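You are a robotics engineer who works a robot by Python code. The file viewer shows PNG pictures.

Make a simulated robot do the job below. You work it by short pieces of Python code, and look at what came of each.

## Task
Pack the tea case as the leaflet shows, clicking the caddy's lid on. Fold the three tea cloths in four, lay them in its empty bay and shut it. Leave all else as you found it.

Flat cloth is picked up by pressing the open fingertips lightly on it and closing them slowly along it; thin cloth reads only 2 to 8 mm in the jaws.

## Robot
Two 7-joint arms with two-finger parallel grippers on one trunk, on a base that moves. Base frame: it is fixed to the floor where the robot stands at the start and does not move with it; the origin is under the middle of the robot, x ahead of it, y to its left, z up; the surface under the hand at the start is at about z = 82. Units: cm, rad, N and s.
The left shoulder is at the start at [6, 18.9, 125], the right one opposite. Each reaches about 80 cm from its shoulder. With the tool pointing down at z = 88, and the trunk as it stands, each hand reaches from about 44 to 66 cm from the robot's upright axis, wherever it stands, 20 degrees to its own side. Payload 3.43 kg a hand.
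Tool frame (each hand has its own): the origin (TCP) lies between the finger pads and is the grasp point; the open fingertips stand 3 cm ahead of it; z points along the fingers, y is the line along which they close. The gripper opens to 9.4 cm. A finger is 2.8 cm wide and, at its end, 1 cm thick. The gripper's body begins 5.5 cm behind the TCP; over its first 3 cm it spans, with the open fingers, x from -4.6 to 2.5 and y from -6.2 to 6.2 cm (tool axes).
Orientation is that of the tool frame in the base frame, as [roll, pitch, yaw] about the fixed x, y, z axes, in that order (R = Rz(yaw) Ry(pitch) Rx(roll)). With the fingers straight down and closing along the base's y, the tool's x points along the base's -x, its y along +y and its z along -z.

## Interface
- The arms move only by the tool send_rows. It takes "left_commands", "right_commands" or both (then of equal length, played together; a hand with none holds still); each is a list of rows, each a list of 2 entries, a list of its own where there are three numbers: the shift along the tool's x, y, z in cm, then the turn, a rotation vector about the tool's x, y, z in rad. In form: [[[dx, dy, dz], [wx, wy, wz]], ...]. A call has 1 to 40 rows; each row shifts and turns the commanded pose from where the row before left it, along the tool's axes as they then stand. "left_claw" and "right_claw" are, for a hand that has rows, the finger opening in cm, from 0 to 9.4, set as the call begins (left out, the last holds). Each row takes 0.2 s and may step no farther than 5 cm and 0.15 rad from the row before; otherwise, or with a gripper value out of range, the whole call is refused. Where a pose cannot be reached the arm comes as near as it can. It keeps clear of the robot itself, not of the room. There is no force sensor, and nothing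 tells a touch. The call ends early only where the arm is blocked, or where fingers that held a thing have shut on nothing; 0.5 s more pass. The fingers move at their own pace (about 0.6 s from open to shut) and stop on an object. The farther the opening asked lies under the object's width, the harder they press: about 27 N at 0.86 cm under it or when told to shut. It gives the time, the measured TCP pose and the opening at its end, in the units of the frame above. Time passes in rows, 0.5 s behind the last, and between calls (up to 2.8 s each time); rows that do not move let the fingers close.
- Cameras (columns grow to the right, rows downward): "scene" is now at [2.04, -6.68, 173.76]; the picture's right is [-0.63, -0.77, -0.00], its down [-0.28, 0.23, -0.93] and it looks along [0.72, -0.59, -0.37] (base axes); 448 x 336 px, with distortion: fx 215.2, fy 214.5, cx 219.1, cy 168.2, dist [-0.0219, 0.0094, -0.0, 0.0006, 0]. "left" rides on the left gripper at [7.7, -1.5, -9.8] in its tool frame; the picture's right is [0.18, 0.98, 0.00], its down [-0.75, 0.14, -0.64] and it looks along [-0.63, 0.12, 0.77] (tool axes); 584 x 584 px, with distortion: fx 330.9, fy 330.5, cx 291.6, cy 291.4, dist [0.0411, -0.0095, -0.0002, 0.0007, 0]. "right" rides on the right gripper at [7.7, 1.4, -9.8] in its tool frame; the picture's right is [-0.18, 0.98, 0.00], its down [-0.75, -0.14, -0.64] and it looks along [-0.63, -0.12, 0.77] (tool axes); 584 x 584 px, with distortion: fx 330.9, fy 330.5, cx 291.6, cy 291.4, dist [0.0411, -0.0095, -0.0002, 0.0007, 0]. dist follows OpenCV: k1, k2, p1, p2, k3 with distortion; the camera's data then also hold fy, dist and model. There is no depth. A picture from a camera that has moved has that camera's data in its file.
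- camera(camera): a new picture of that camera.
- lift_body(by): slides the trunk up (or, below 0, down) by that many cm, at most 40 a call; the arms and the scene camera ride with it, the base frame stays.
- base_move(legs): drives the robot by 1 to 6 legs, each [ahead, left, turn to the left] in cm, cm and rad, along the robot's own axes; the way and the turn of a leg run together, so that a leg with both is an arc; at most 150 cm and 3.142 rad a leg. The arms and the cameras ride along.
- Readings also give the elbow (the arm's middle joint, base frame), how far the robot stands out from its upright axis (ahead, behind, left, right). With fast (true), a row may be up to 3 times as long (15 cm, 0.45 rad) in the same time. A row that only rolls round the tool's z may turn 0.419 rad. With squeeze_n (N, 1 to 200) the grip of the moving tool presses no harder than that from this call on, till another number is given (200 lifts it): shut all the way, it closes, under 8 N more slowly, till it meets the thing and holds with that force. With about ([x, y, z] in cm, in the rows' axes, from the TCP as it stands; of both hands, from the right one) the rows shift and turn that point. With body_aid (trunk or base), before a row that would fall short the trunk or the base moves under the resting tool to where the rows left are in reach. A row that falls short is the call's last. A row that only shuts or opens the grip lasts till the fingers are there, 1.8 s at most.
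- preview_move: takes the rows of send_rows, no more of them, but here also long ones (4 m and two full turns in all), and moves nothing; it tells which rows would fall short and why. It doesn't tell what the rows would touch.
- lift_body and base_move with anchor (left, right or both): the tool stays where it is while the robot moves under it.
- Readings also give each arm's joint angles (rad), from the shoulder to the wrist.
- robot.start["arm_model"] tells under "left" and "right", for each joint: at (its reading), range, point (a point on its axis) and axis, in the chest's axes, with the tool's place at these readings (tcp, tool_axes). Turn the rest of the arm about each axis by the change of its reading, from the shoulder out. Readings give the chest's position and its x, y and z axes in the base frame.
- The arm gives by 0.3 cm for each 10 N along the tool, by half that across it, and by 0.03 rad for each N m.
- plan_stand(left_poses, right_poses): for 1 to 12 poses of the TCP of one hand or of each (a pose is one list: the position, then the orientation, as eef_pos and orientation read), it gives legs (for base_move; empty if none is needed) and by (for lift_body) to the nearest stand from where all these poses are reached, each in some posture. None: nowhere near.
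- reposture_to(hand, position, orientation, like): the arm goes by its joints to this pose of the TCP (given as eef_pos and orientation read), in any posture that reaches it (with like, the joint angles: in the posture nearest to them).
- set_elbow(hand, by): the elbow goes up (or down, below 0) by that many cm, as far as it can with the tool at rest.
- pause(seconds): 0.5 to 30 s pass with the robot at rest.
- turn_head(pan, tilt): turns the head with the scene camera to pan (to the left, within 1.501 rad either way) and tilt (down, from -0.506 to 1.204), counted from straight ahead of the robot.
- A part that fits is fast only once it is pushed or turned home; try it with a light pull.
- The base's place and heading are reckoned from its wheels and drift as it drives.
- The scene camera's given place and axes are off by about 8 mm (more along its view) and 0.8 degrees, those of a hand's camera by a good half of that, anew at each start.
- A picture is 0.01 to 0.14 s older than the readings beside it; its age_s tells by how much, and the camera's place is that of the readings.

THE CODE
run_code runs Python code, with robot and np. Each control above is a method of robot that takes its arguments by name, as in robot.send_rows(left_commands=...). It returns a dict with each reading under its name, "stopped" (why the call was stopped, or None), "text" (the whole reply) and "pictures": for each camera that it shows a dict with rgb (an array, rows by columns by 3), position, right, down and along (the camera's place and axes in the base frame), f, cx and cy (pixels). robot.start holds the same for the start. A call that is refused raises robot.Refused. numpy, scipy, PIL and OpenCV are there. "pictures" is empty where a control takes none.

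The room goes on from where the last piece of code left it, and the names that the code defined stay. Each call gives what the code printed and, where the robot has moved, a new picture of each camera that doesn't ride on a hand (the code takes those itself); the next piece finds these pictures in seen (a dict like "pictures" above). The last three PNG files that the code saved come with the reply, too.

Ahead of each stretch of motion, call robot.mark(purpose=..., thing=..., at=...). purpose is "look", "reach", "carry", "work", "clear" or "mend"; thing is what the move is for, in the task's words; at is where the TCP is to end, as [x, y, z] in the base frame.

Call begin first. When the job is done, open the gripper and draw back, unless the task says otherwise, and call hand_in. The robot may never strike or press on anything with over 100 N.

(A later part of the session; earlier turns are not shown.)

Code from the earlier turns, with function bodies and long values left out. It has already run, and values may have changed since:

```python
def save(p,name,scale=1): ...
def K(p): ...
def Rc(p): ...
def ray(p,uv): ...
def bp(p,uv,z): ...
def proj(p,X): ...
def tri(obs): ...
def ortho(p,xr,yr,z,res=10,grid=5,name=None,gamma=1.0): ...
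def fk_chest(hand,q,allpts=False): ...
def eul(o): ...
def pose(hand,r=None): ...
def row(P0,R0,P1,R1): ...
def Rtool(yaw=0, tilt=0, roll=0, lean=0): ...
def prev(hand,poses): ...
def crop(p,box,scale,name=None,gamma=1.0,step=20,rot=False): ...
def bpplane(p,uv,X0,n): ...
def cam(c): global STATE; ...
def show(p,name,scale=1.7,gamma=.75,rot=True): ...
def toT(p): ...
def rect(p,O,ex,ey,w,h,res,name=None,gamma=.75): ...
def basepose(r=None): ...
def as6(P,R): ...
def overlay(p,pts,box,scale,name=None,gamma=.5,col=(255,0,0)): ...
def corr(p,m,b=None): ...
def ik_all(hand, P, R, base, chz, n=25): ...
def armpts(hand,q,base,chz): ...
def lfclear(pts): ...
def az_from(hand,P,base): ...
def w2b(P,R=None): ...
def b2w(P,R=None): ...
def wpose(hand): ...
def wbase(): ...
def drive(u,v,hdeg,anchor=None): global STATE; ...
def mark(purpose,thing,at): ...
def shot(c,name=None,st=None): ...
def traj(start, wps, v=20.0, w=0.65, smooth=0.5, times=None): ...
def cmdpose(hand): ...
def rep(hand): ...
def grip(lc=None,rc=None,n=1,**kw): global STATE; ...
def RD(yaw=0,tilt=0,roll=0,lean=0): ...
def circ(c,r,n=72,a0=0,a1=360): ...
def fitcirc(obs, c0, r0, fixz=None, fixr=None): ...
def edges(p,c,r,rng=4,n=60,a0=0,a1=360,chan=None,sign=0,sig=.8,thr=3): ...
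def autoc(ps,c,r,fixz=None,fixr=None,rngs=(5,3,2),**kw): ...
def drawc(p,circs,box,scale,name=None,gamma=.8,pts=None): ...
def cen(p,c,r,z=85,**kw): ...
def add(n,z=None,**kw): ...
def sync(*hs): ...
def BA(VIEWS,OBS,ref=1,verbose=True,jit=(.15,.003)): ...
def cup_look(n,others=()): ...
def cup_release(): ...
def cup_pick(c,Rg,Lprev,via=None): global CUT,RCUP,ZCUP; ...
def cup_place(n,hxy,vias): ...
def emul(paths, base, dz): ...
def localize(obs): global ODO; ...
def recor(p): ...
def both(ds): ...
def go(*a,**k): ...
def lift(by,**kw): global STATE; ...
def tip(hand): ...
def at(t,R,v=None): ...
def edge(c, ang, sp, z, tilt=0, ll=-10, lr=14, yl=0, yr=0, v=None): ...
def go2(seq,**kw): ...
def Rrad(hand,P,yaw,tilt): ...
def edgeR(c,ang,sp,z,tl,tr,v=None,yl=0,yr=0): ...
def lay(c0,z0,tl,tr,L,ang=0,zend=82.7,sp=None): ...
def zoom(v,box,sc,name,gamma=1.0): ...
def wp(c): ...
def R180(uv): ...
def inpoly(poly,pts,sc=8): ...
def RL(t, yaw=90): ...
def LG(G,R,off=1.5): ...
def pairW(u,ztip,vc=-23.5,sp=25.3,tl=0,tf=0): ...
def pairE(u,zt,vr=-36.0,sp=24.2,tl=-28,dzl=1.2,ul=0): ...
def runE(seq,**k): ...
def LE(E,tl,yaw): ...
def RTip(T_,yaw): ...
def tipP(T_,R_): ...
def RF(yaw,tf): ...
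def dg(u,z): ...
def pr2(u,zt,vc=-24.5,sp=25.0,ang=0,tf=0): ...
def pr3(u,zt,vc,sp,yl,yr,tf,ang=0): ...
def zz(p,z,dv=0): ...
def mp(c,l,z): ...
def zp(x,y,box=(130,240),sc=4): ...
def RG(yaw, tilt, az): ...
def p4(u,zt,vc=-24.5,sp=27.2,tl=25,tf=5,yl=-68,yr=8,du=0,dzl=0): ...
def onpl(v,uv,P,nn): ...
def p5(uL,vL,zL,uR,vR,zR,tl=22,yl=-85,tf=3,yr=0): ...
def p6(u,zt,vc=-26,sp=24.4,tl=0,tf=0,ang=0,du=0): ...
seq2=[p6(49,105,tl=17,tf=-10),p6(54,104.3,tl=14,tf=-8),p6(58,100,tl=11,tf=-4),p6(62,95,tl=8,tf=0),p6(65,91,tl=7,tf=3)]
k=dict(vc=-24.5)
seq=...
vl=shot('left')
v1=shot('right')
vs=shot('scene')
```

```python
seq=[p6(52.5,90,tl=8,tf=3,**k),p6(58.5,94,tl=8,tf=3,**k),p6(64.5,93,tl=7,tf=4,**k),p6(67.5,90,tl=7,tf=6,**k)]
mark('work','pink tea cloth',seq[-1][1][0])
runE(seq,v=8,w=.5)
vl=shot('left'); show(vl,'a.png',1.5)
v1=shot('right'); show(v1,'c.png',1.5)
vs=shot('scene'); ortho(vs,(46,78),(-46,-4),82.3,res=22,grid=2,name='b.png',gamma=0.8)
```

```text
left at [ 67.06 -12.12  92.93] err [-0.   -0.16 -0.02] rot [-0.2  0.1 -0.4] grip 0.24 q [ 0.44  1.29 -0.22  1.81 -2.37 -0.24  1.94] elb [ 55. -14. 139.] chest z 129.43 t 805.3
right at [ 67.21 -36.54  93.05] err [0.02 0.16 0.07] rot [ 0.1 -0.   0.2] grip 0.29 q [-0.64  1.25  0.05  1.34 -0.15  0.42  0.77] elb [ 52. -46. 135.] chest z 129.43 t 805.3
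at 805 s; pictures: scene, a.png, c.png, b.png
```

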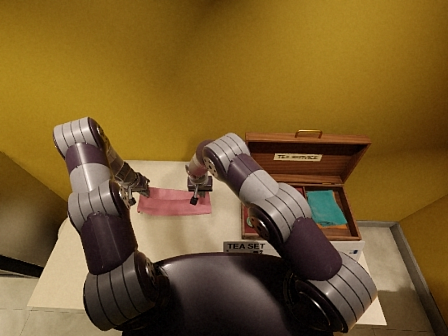

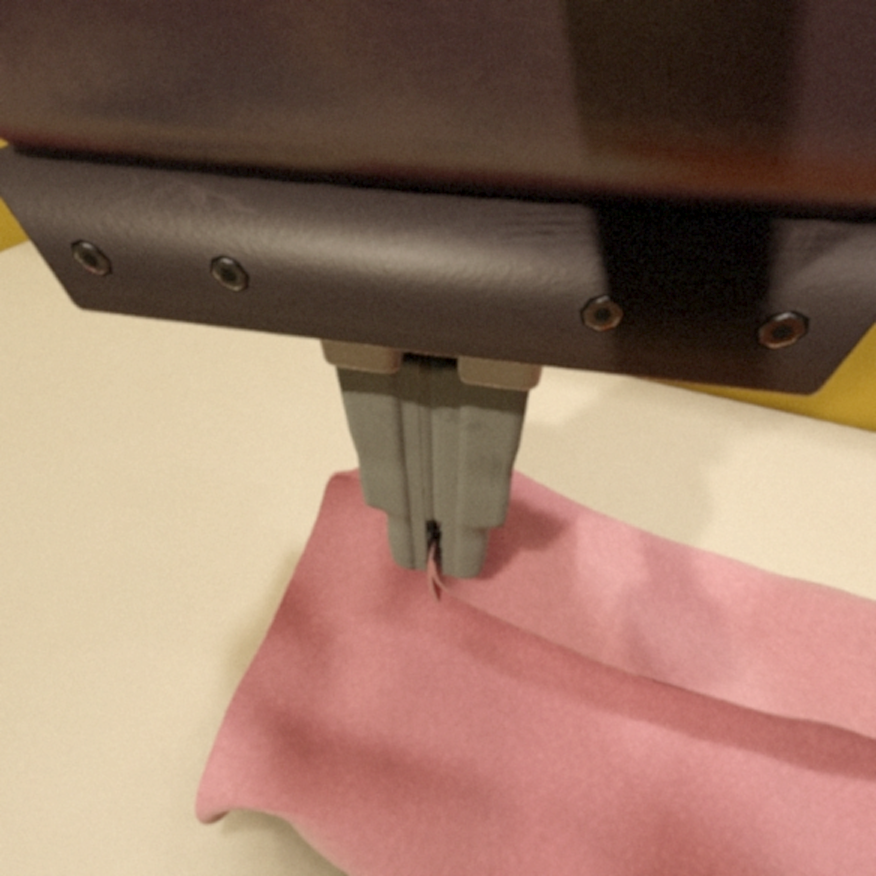

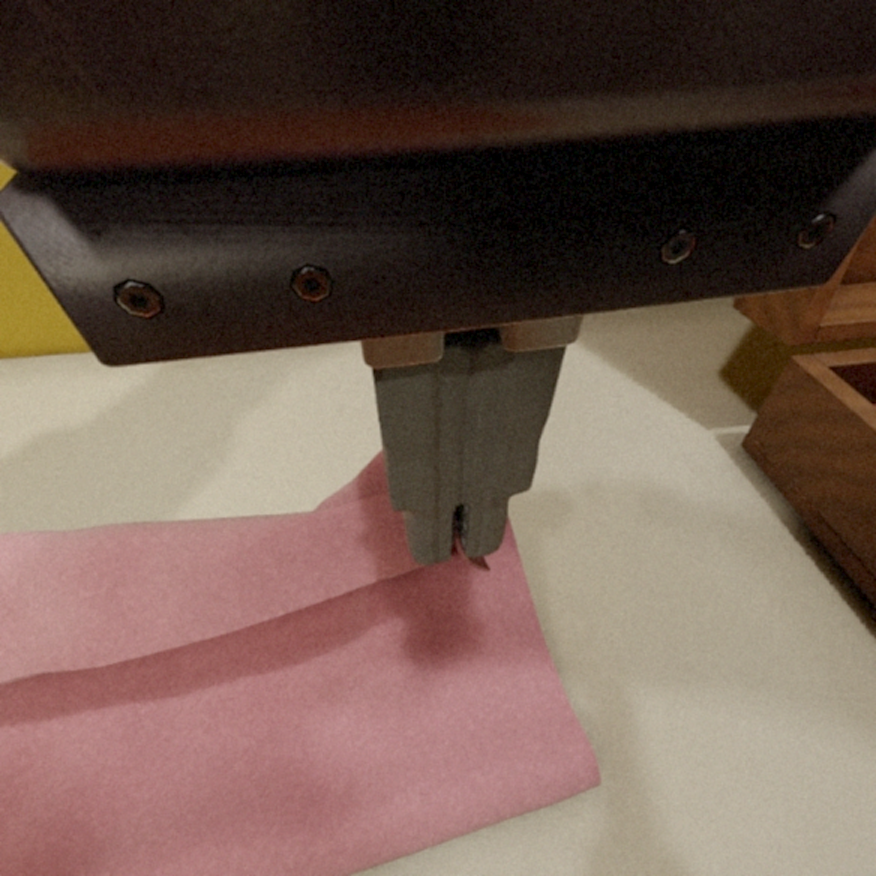

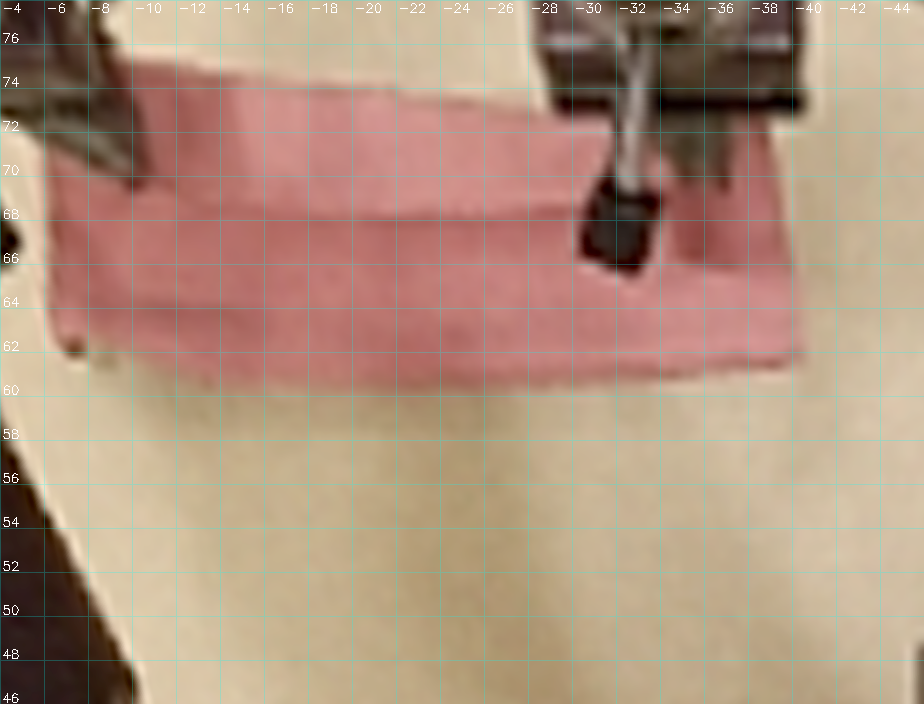

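```python
seq=[p6(66,98,tl=8,tf=7,**k),p6(68,105,tl=9,tf=11,**k),p6(72,109,tl=10,tf=16,**k)]
mark('mend','pink tea cloth',seq[-1][1][0])
runE(seq,v=10,w=.5)
```

```text
left at [ 70.95 -11.99 111.8 ] err [-0.06 -0.18  0.01] rot [ 0.   0.  -0.2] grip 0.24 q [ 0.46  0.86 -0.29  1.97 -2.44 -0.47  2.04] elb [ 48. -17. 151.] chest z 129.43 t 808.5
right at [ 71.11 -36.48 111.93] err [-0.06  0.22  0.05] rot [ 0.  0. -0.] grip 0.29 q [-0.64  0.85 -0.01  1.5  -0.3   0.6   0.87] elb [ 48. -50. 148.] chest z 129.43 t 808.5
at 809 s; pictures: scene
```

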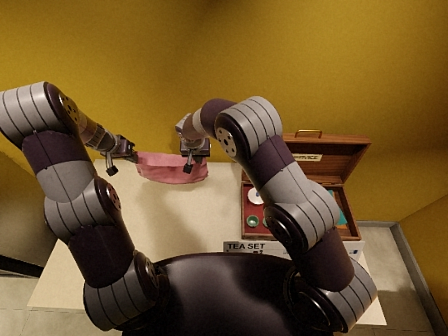

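```python
vl=shot('left'); show(vl,'a.png',1.5)
v1=shot('right'); show(v1,'c.png',1.5)
vs=shot('scene'); crop(vs,(100,120,240,230),7,'b.png',0.8)
```

```text
at 811 s; pictures: a.png, c.png, b.png
```

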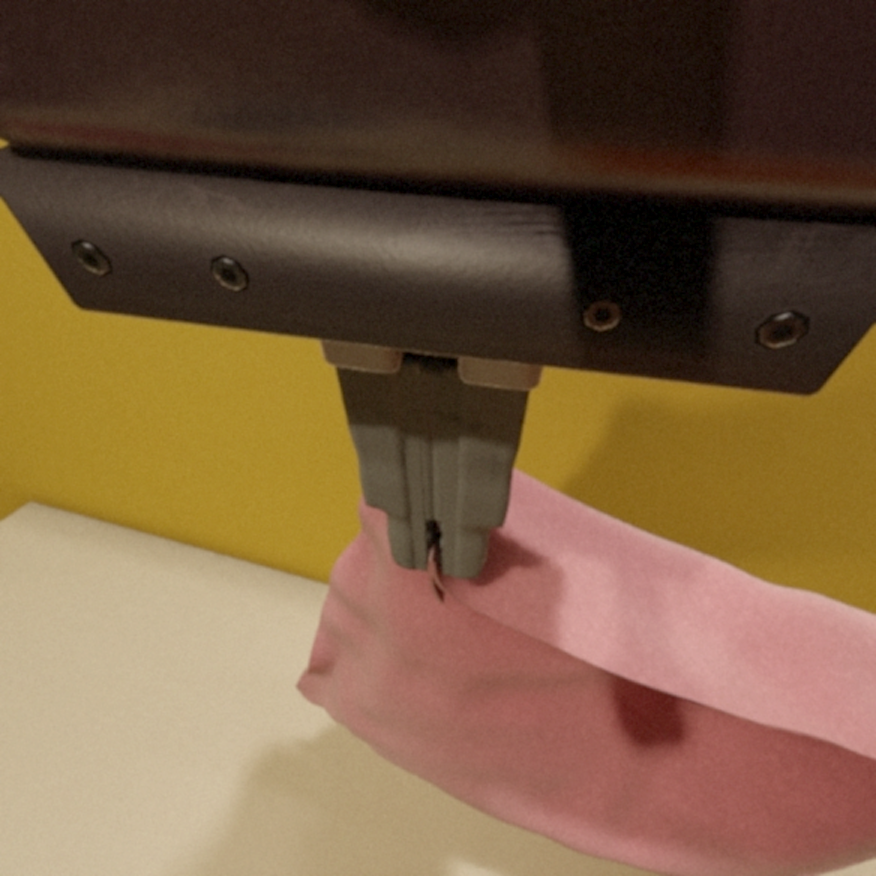

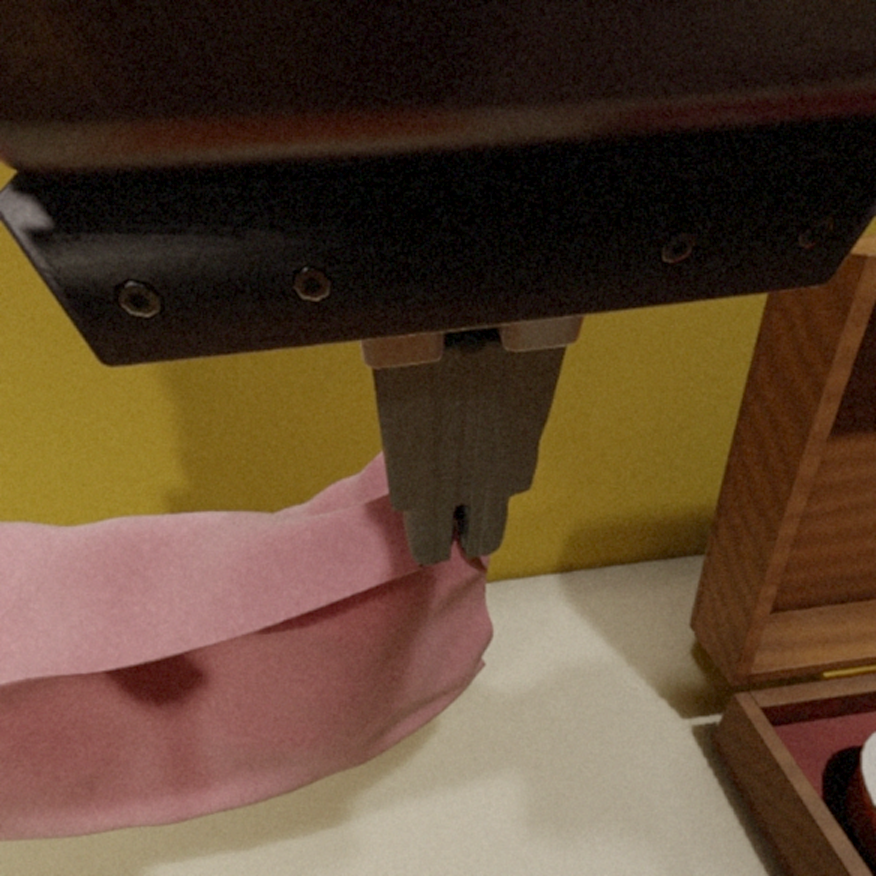

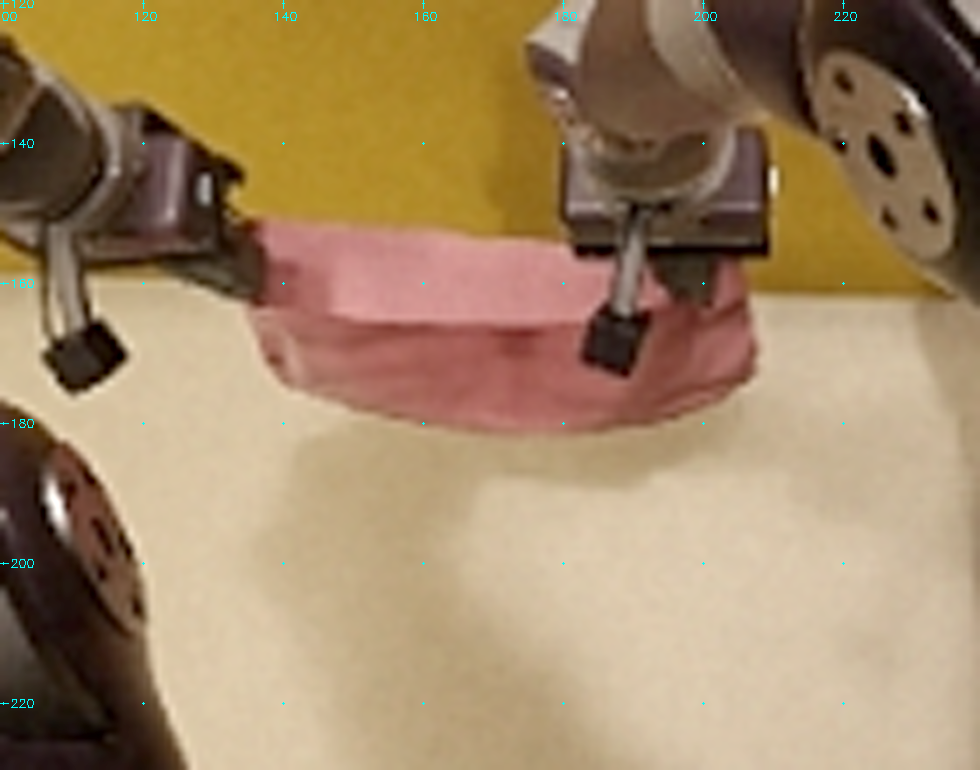

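```python
seq=[p6(71,105,tl=10,tf=16,**k),p6(66.5,102,tl=10,tf=16,**k),p6(60,96.8,tl=9,tf=13,**k),p6(53.5,90.3,tl=8,tf=8,**k),p6(48.3,85,tl=7,tf=3,**k)]
mark('work','pink tea cloth',seq[-1][1][0])
runE(seq,v=8,w=.5)
vl=shot('left'); show(vl,'a.png',1.5)
v1=shot('right'); show(v1,'c.png',1.5)
vs=shot('scene'); ortho(vs,(44,78),(-46,-4),82.3,res=22,grid=2,name='b.png',gamma=0.8)
```

```text
left at [ 47.94 -12.11  87.97] err [-0.08 -0.15  0.  ] rot [ 0.1  0.  -0.5] grip 0.24 q [ 0.73  1.06  0.4   1.96 -0.5  -0.31 -0.26] elb [ 49.  -7. 135.] chest z 129.32 t 816.4
right at [ 48.13 -36.46  88.01] err [-0.02  0.24  0.01] rot [-0.1  0.   0.1] grip 0.29 q [-0.95  1.03  0.45  1.59 -0.91  0.05  1.86] elb [ 44. -41. 135.] chest z 129.32 t 816.4
at 816 s; pictures: scene, a.png, c.png, b.png
```

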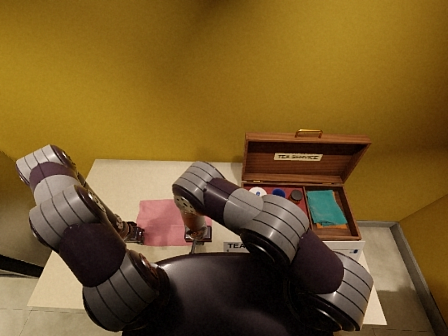

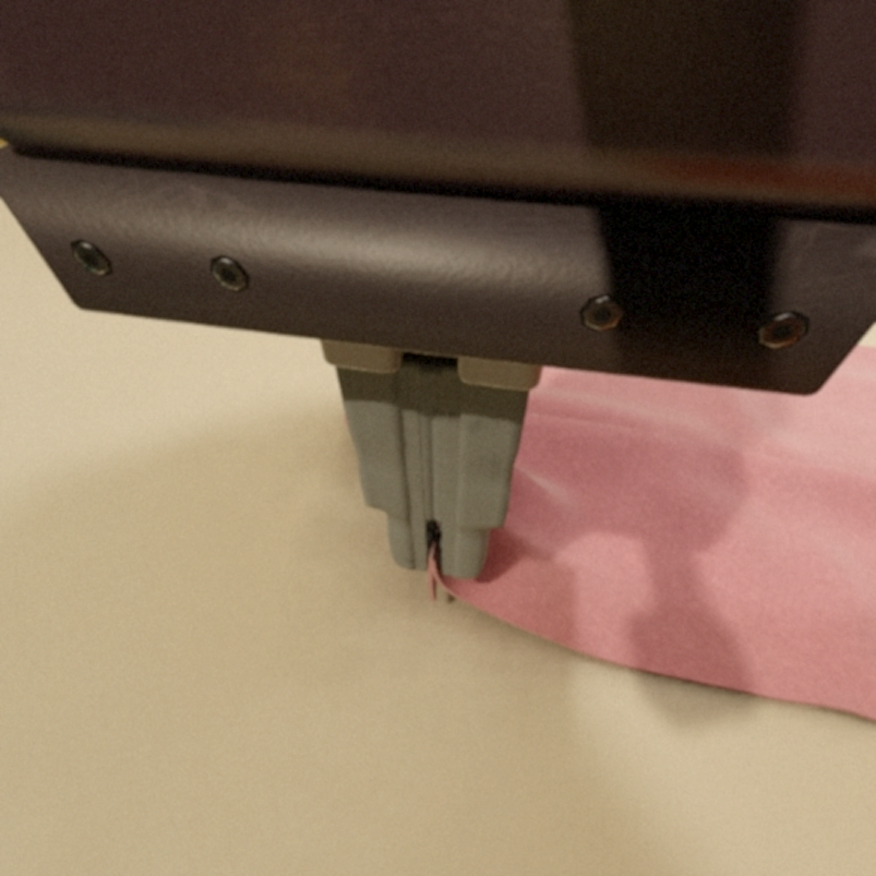

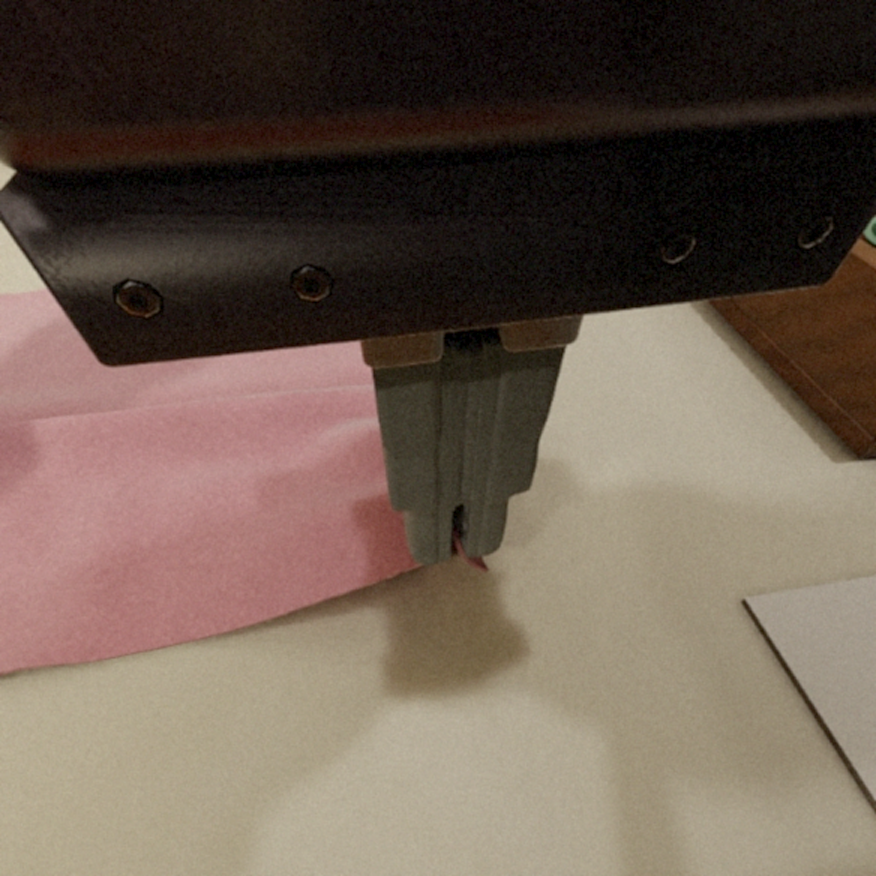

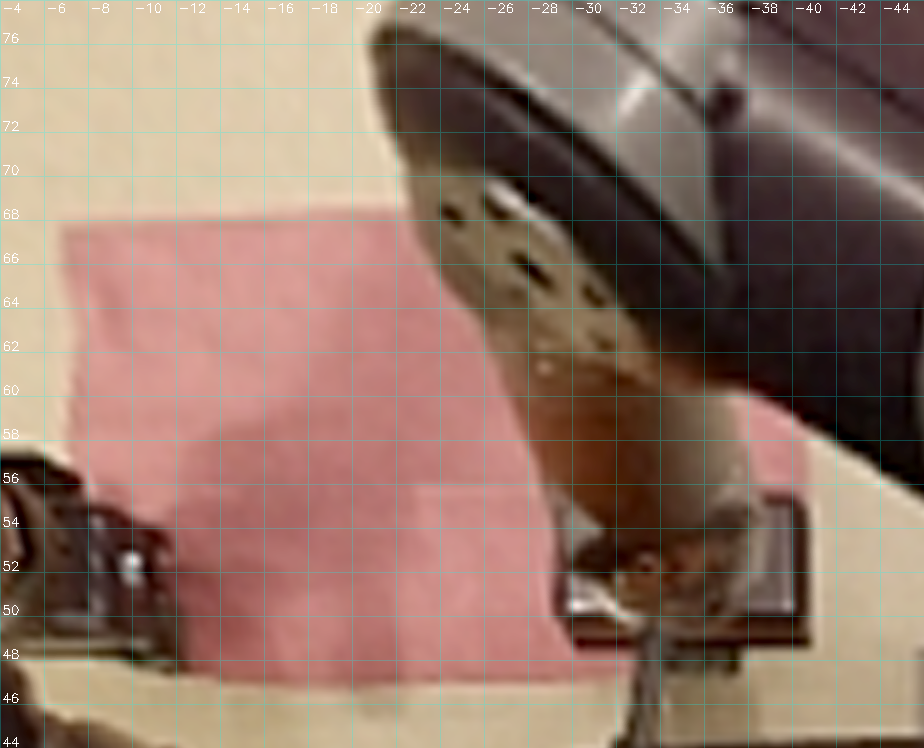

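```python
rep('left'); rep('right')
sc=shot('scene'); L=shot('left'); Rr=shot('right')
show(L,'L.png',1.5,0.8); show(Rr,'R.png',1.5,0.8)
ortho(sc,(35,85),(-55,5),82.3,res=0.06,grid=5,name='O.png')
```

```text
left at [ 47.94 -12.11  87.97] err [-0.08 -0.15  0.  ] rot [ 0.1  0.  -0.5] grip 0.24 q [ 0.73  1.06  0.4   1.96 -0.5  -0.31 -0.26] elb [ 49.  -7. 135.] chest z 129.32 t 816.4
right at [ 48.13 -36.46  88.01] err [-0.02  0.24  0.01] rot [-0.1  0.   0.1] grip 0.29 q [-0.95  1.03  0.45  1.59 -0.91  0.05  1.86] elb [ 44. -41. 135.] chest z 129.32 t 816.4
at 816 s; pictures: L.png, R.png
```

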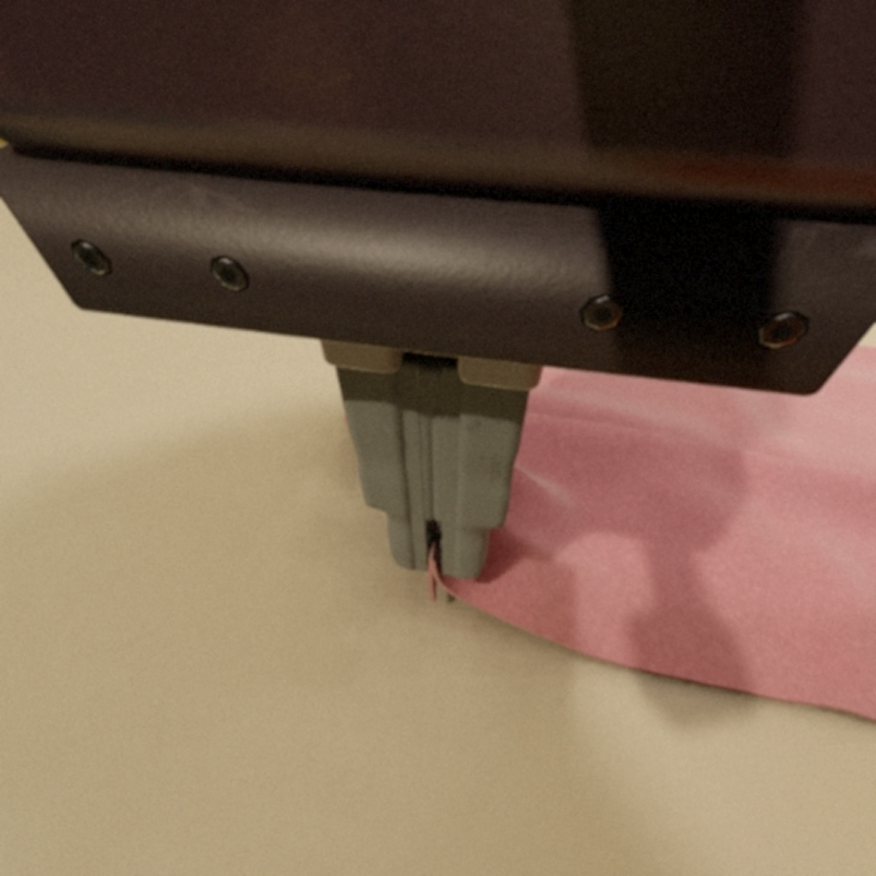

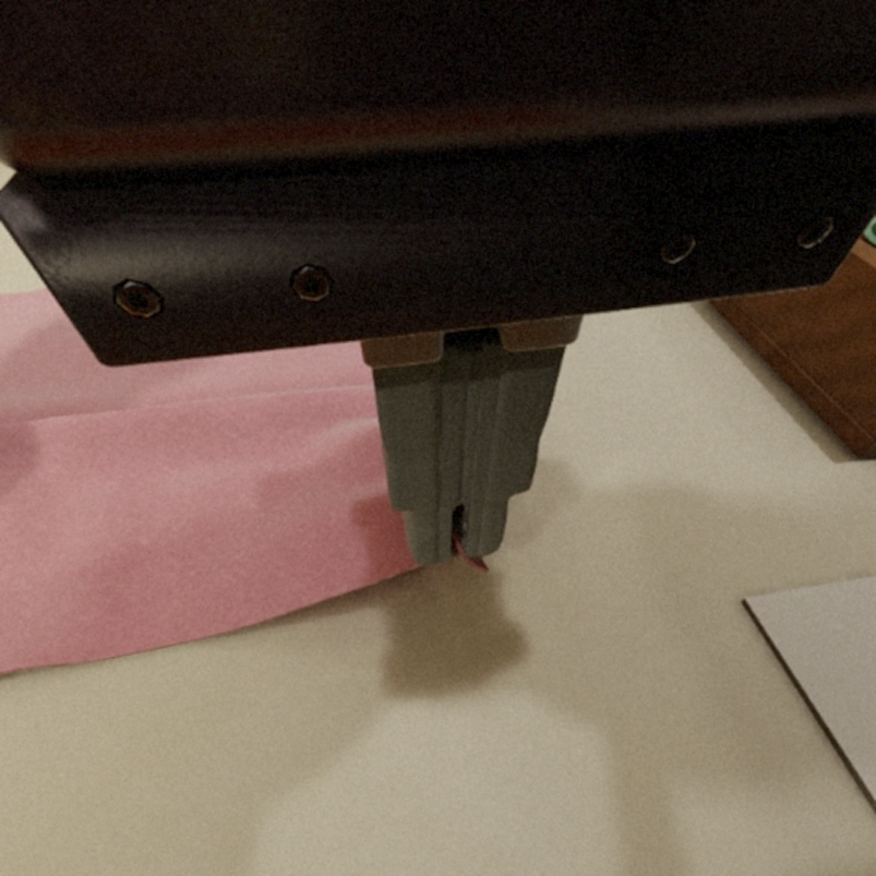

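```python
from PIL import Image
Image.fromarray(sc['rgb']).resize((1344,1008),Image.LANCZOS).save('S.png')
```

```text
at 816 s; pictures: S.png
```

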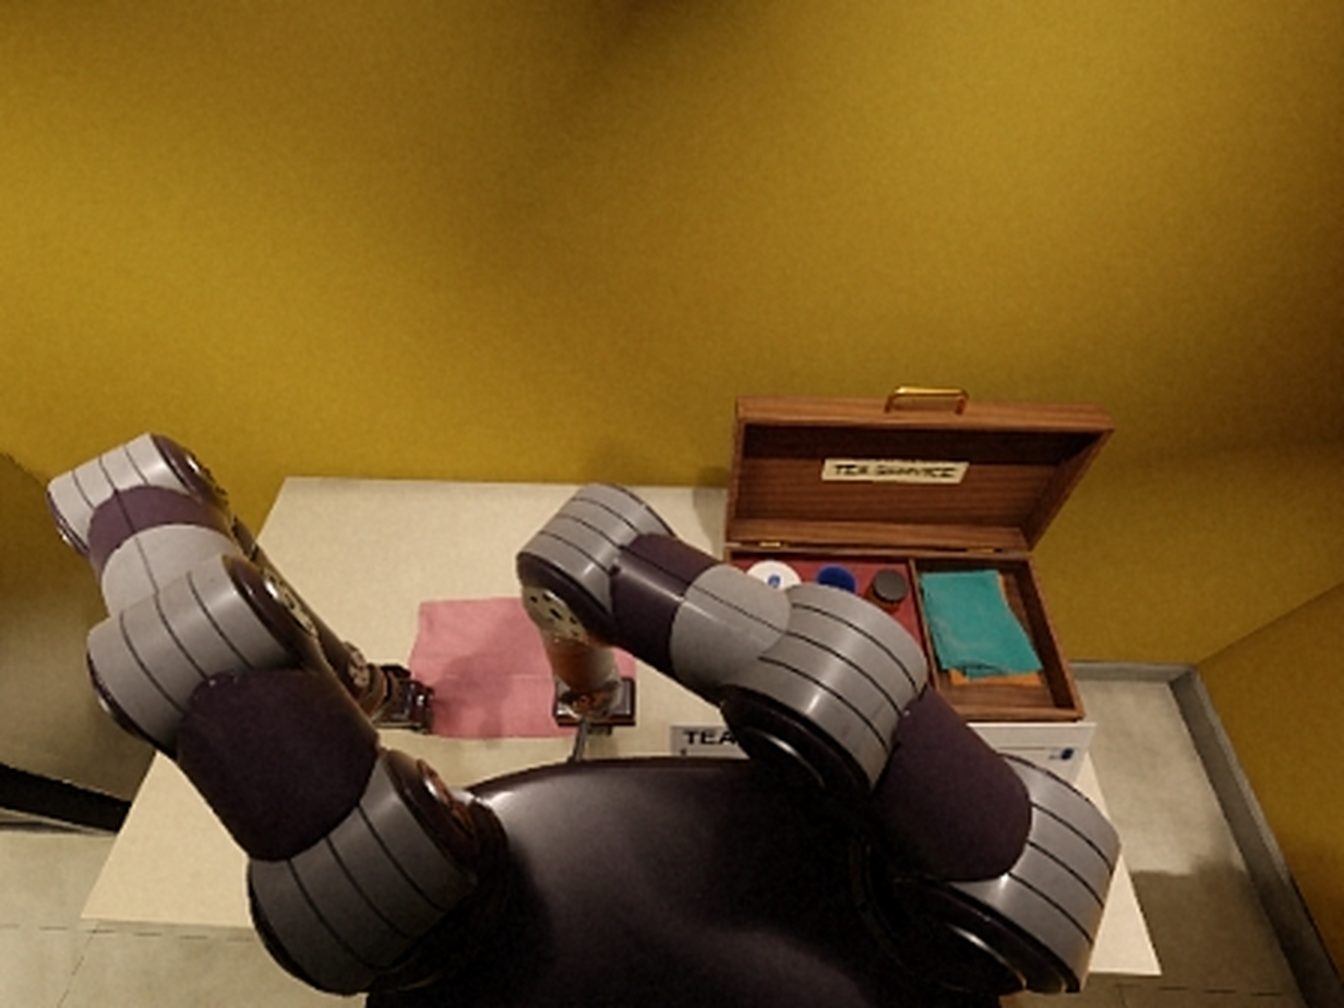

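```python
ortho(sc,(38,78),(-48,0),82.3,res=20,grid=5,name='O.png')
ortho(L,(38,78),(-48,0),82.3,res=20,grid=5,name='OL.png',gamma=0.9)
ortho(Rr,(38,78),(-48,0),82.3,res=20,grid=5,name='OR.png',gamma=0.9)
```

```text
at 816 s; pictures: O.png, OL.png, OR.png
```

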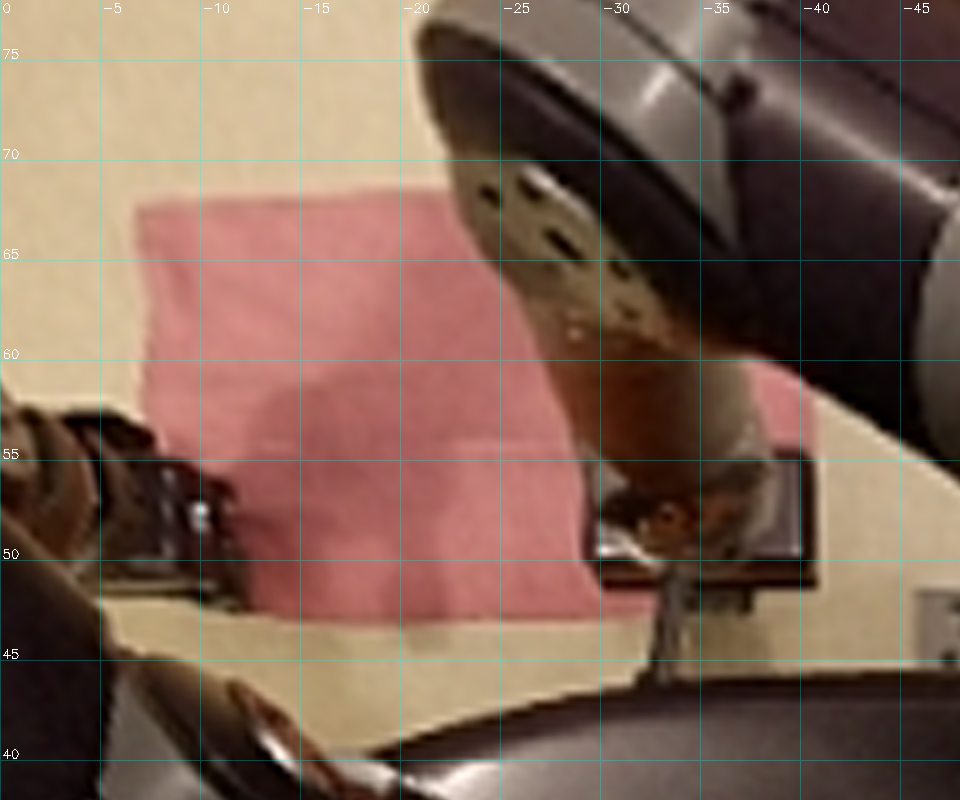

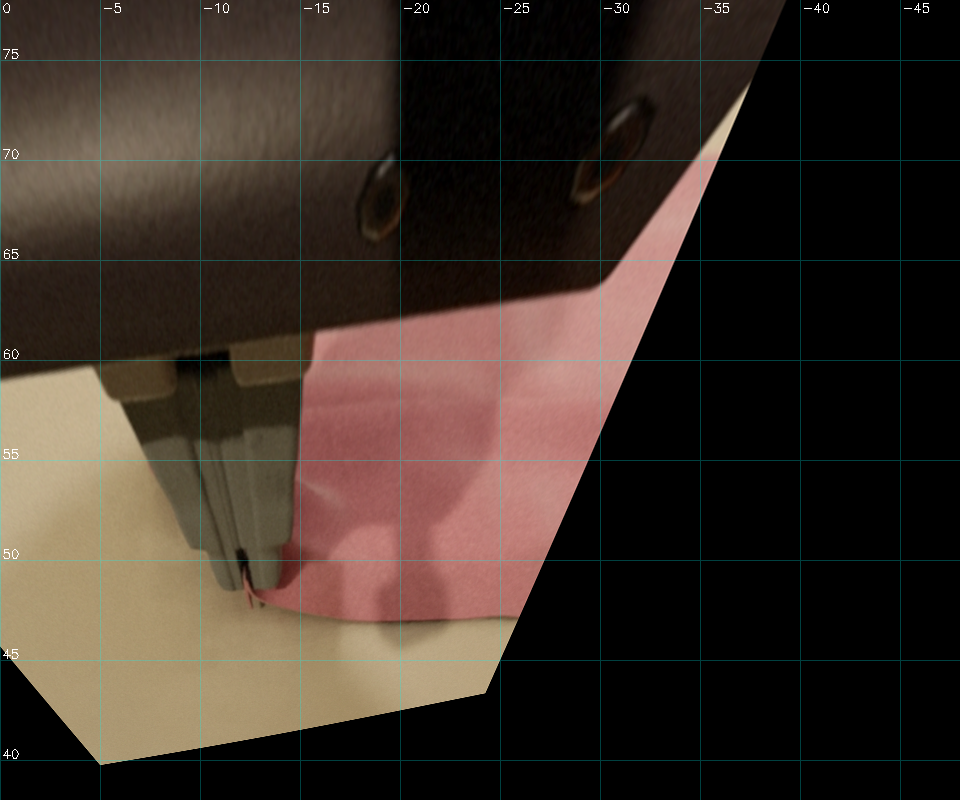

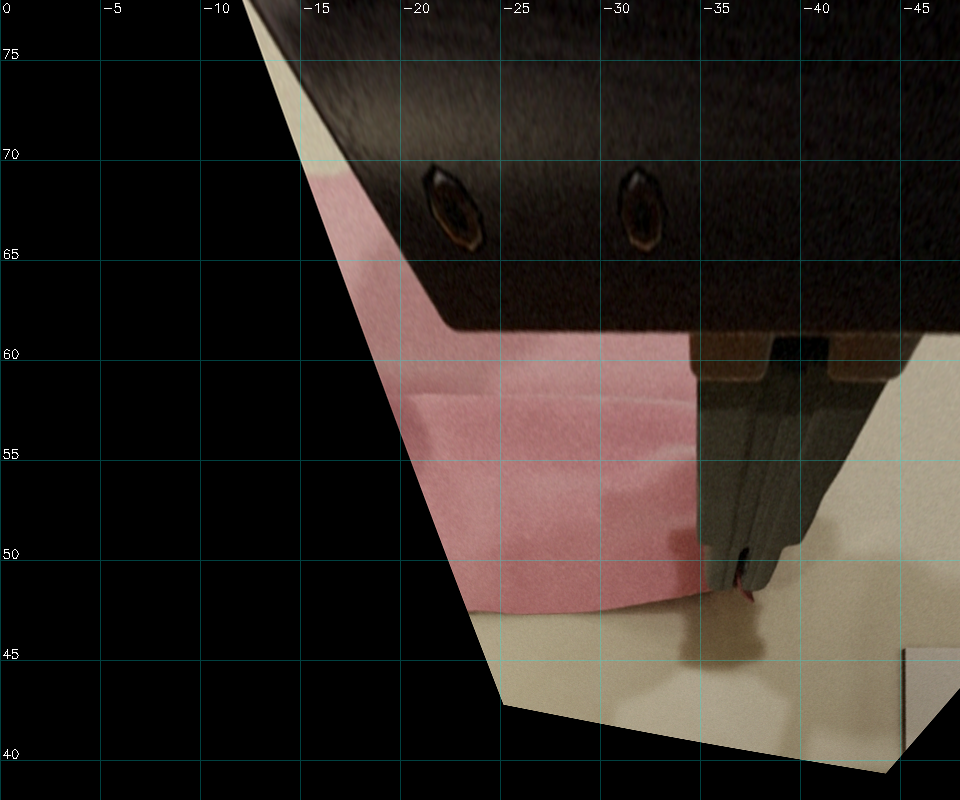

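```python
mark('mend','pink tea cloth',(43.6,-36.5,87.2))
runE([p6(46,85.2,tl=7,tf=2,**k),p6(43.6,84.2,tl=7,tf=0,**k)],v=5)
sc=shot('scene'); L=shot('left'); Rr=shot('right')
ortho(sc,(38,78),(-48,0),82.3,res=20,grid=5,name='O.png')
ortho(L,(38,78),(-48,0),82.3,res=20,grid=5,name='OL.png',gamma=0.9)
ortho(Rr,(38,78),(-48,0),82.3,res=20,grid=5,name='OR.png',gamma=0.9)
```

```text
left at [ 43.36 -12.02  87.19] err [-0.12 -0.06  0.01] rot [-0.1 -0.  -0.2] grip 0.24 q [ 0.84  1.04  0.5   1.95 -0.36 -0.31 -0.5 ] elb [ 47.  -5. 134.] chest z 129.34 t 818.4
right at [ 43.53 -36.47  87.23] err [-0.07  0.23  0.03] rot [-0.2 -0.1  0.1] grip 0.29 q [-1.04  1.02  0.52  1.6  -0.85  0.    1.89] elb [ 42. -40. 135.] chest z 129.34 t 818.4
at 818 s; pictures: scene, O.png, OL.png, OR.png
```

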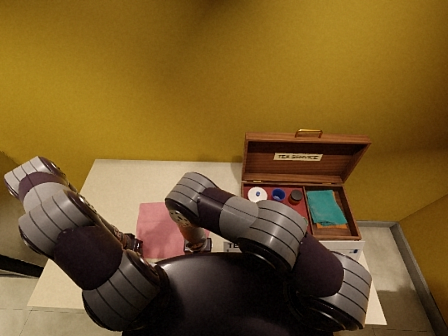

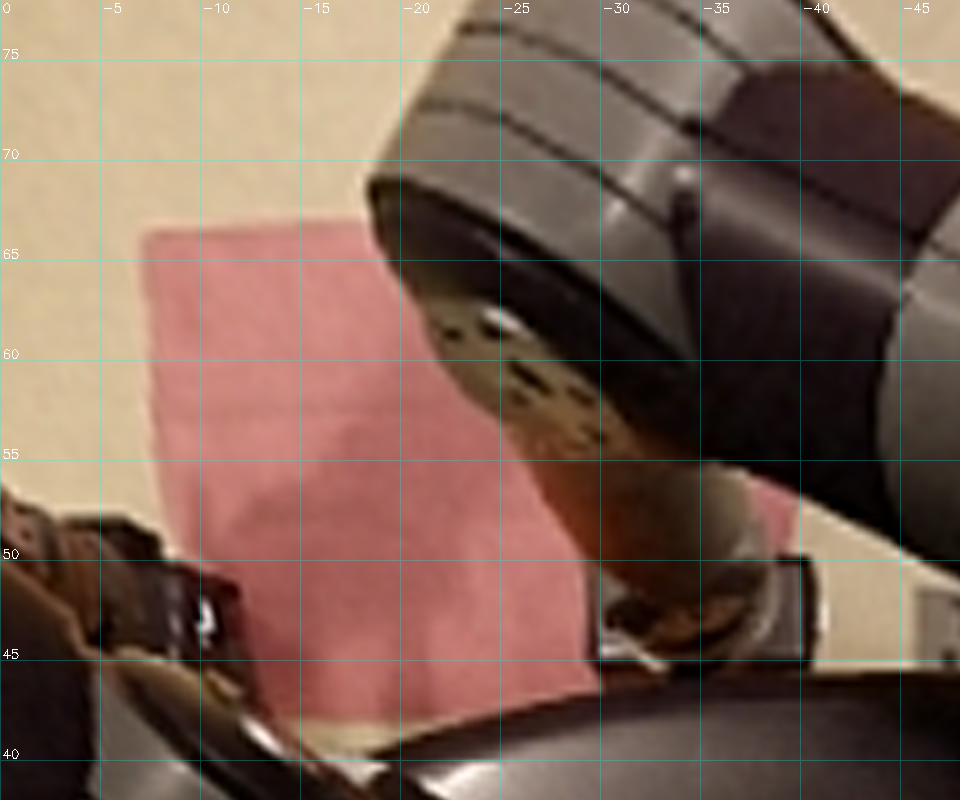

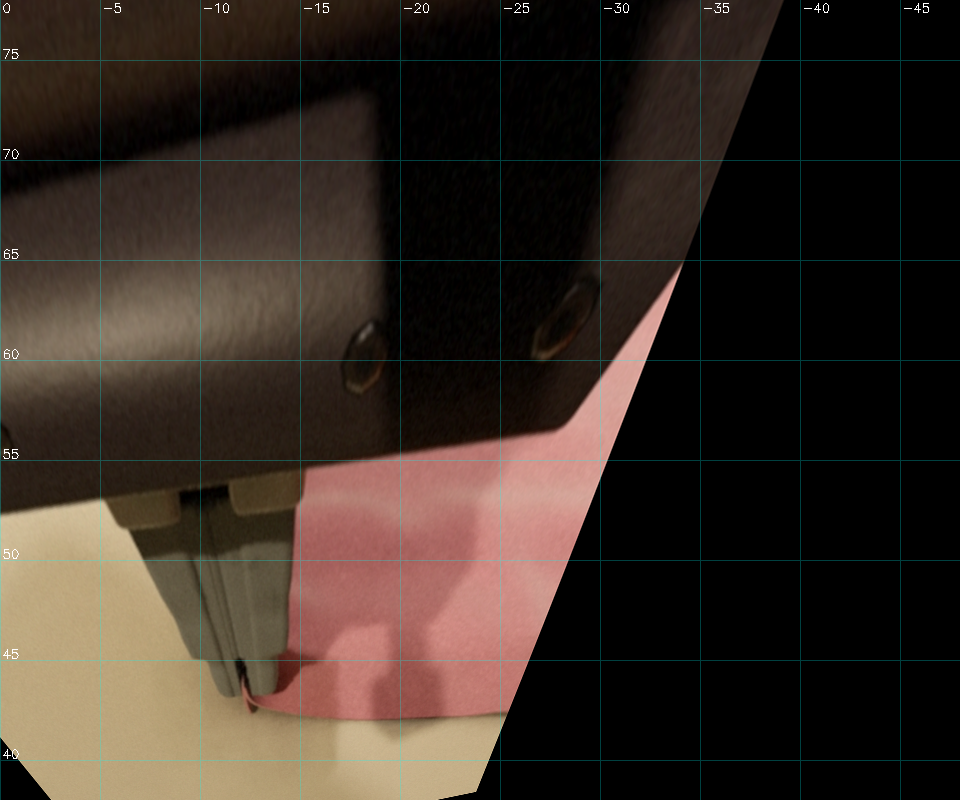

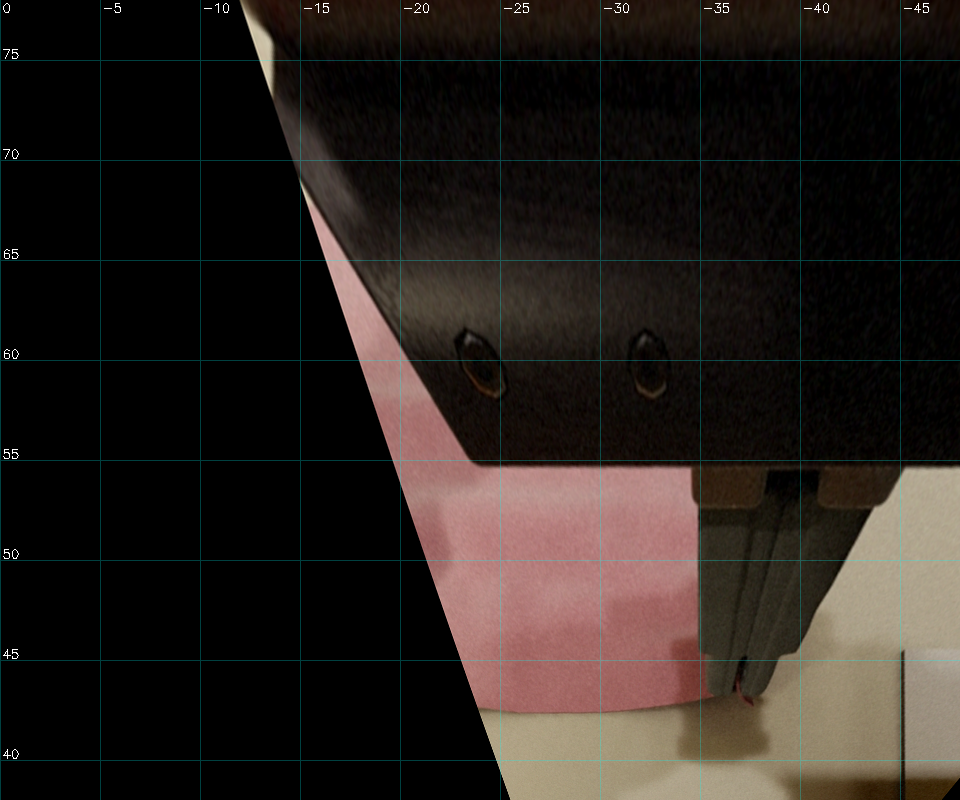

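```python
mark('clear','pink tea cloth',(54.8,-38.5,94))
runE([p6(43.5,83.0,tl=7,tf=0,vc=-24.4,sp=24.9)],v=4)
a=p6(43.5,83.1,tl=7,tf=0,vc=-24.4,sp=26.2)
runE([a],v=2,lc=3.8,rc=3.8,pre=1)
b=p6(43.8,86.5,tl=7,tf=0,vc=-24.4,sp=27.5)
mark('reach','pink tea cloth',(54.8,-38.5,94))
ok=go(left=[b[0],((49,-10,93),RG(-40,4,-70)),((54.5,-9.3,94),RD(-90))],right=[b[1],((50.5,-37.5,93),RD(30)),((55,-38.5,94),RD(86))],dry=True)
```

```text
left at [ 43.3  -11.73  86.  ] err [-0.07 -0.13  0.02] rot [-0.1 -0.  -0.2] grip 0.24 q [ 0.85  1.09  0.5   1.91 -0.36 -0.31 -0.51] elb [ 46.  -5. 133.] chest z 129.34 t 819.5
right at [ 43.42 -36.66  85.99] err [-0.08  0.19 -0.01] rot [-0.2 -0.1  0.1] grip 0.29 q [-1.04  1.02  0.58  1.53 -0.85  0.    1.89] elb [ 42. -40. 134.] chest z 129.34 t 819.5
left at [ 43.33 -11.05  86.02] err [-0.05 -0.09 -0.06] rot [-0.2 -0.  -0.2] grip 3.74 q [ 0.86  1.09  0.49  1.9  -0.38 -0.29 -0.51] elb [ 46.  -5. 133.] chest z 129.34 t 821.1
right at [ 43.5  -37.31  86.14] err [0.   0.19 0.04] rot [-0.2 -0.   0.1] grip 3.78 q [-1.03  0.98  0.65  1.51 -0.86  0.    1.88] elb [ 42. -40. 134.] chest z 129.34 t 821.1
PREVIEW 17 rows: every row is in reach
at 821 s; pictures: scene
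```

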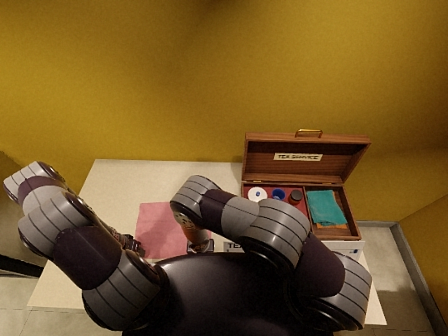

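```python
go(left=[b[0],((49,-10,93),RG(-35,4,-70)),((54.5,-9.3,94),RD(-90))],right=[b[1],((50.5,-37.3,93),RD(20)),((55,-38.5,94),RD(86))])
sc=shot('scene'); L=shot('left'); Rr=shot('right')
ortho(sc,(36,74),(-48,0),82.3,res=20,grid=5,name='O.png')
ortho(L,(36,74),(-48,0),82.3,res=20,grid=5,name='OL.png',gamma=0.9)
ortho(Rr,(36,74),(-48,0),82.3,res=20,grid=5,name='OR.png',gamma=0.9)
```

```text
left at [54.42 -9.38 93.97] err [-0.08 -0.08 -0.03] rot [-0.2  0.1 -0.5] grip 3.74 q [ 0.57  1.07 -0.    2.08 -1.08 -0.   -1.08] elb [ 51. -11. 142.] chest z 129.35 t 825.7
right at [ 54.96 -38.28  94.02] err [-0.04  0.22  0.02] rot [-0.1 -0.  -0. ] grip 3.78 q [-0.76  0.83  0.55  1.48 -0.    0.28 -0.73] elb [ 47. -46. 140.] chest z 129.35 t 825.7
at 826 s; pictures: scene, O.png, OL.png, OR.png
```

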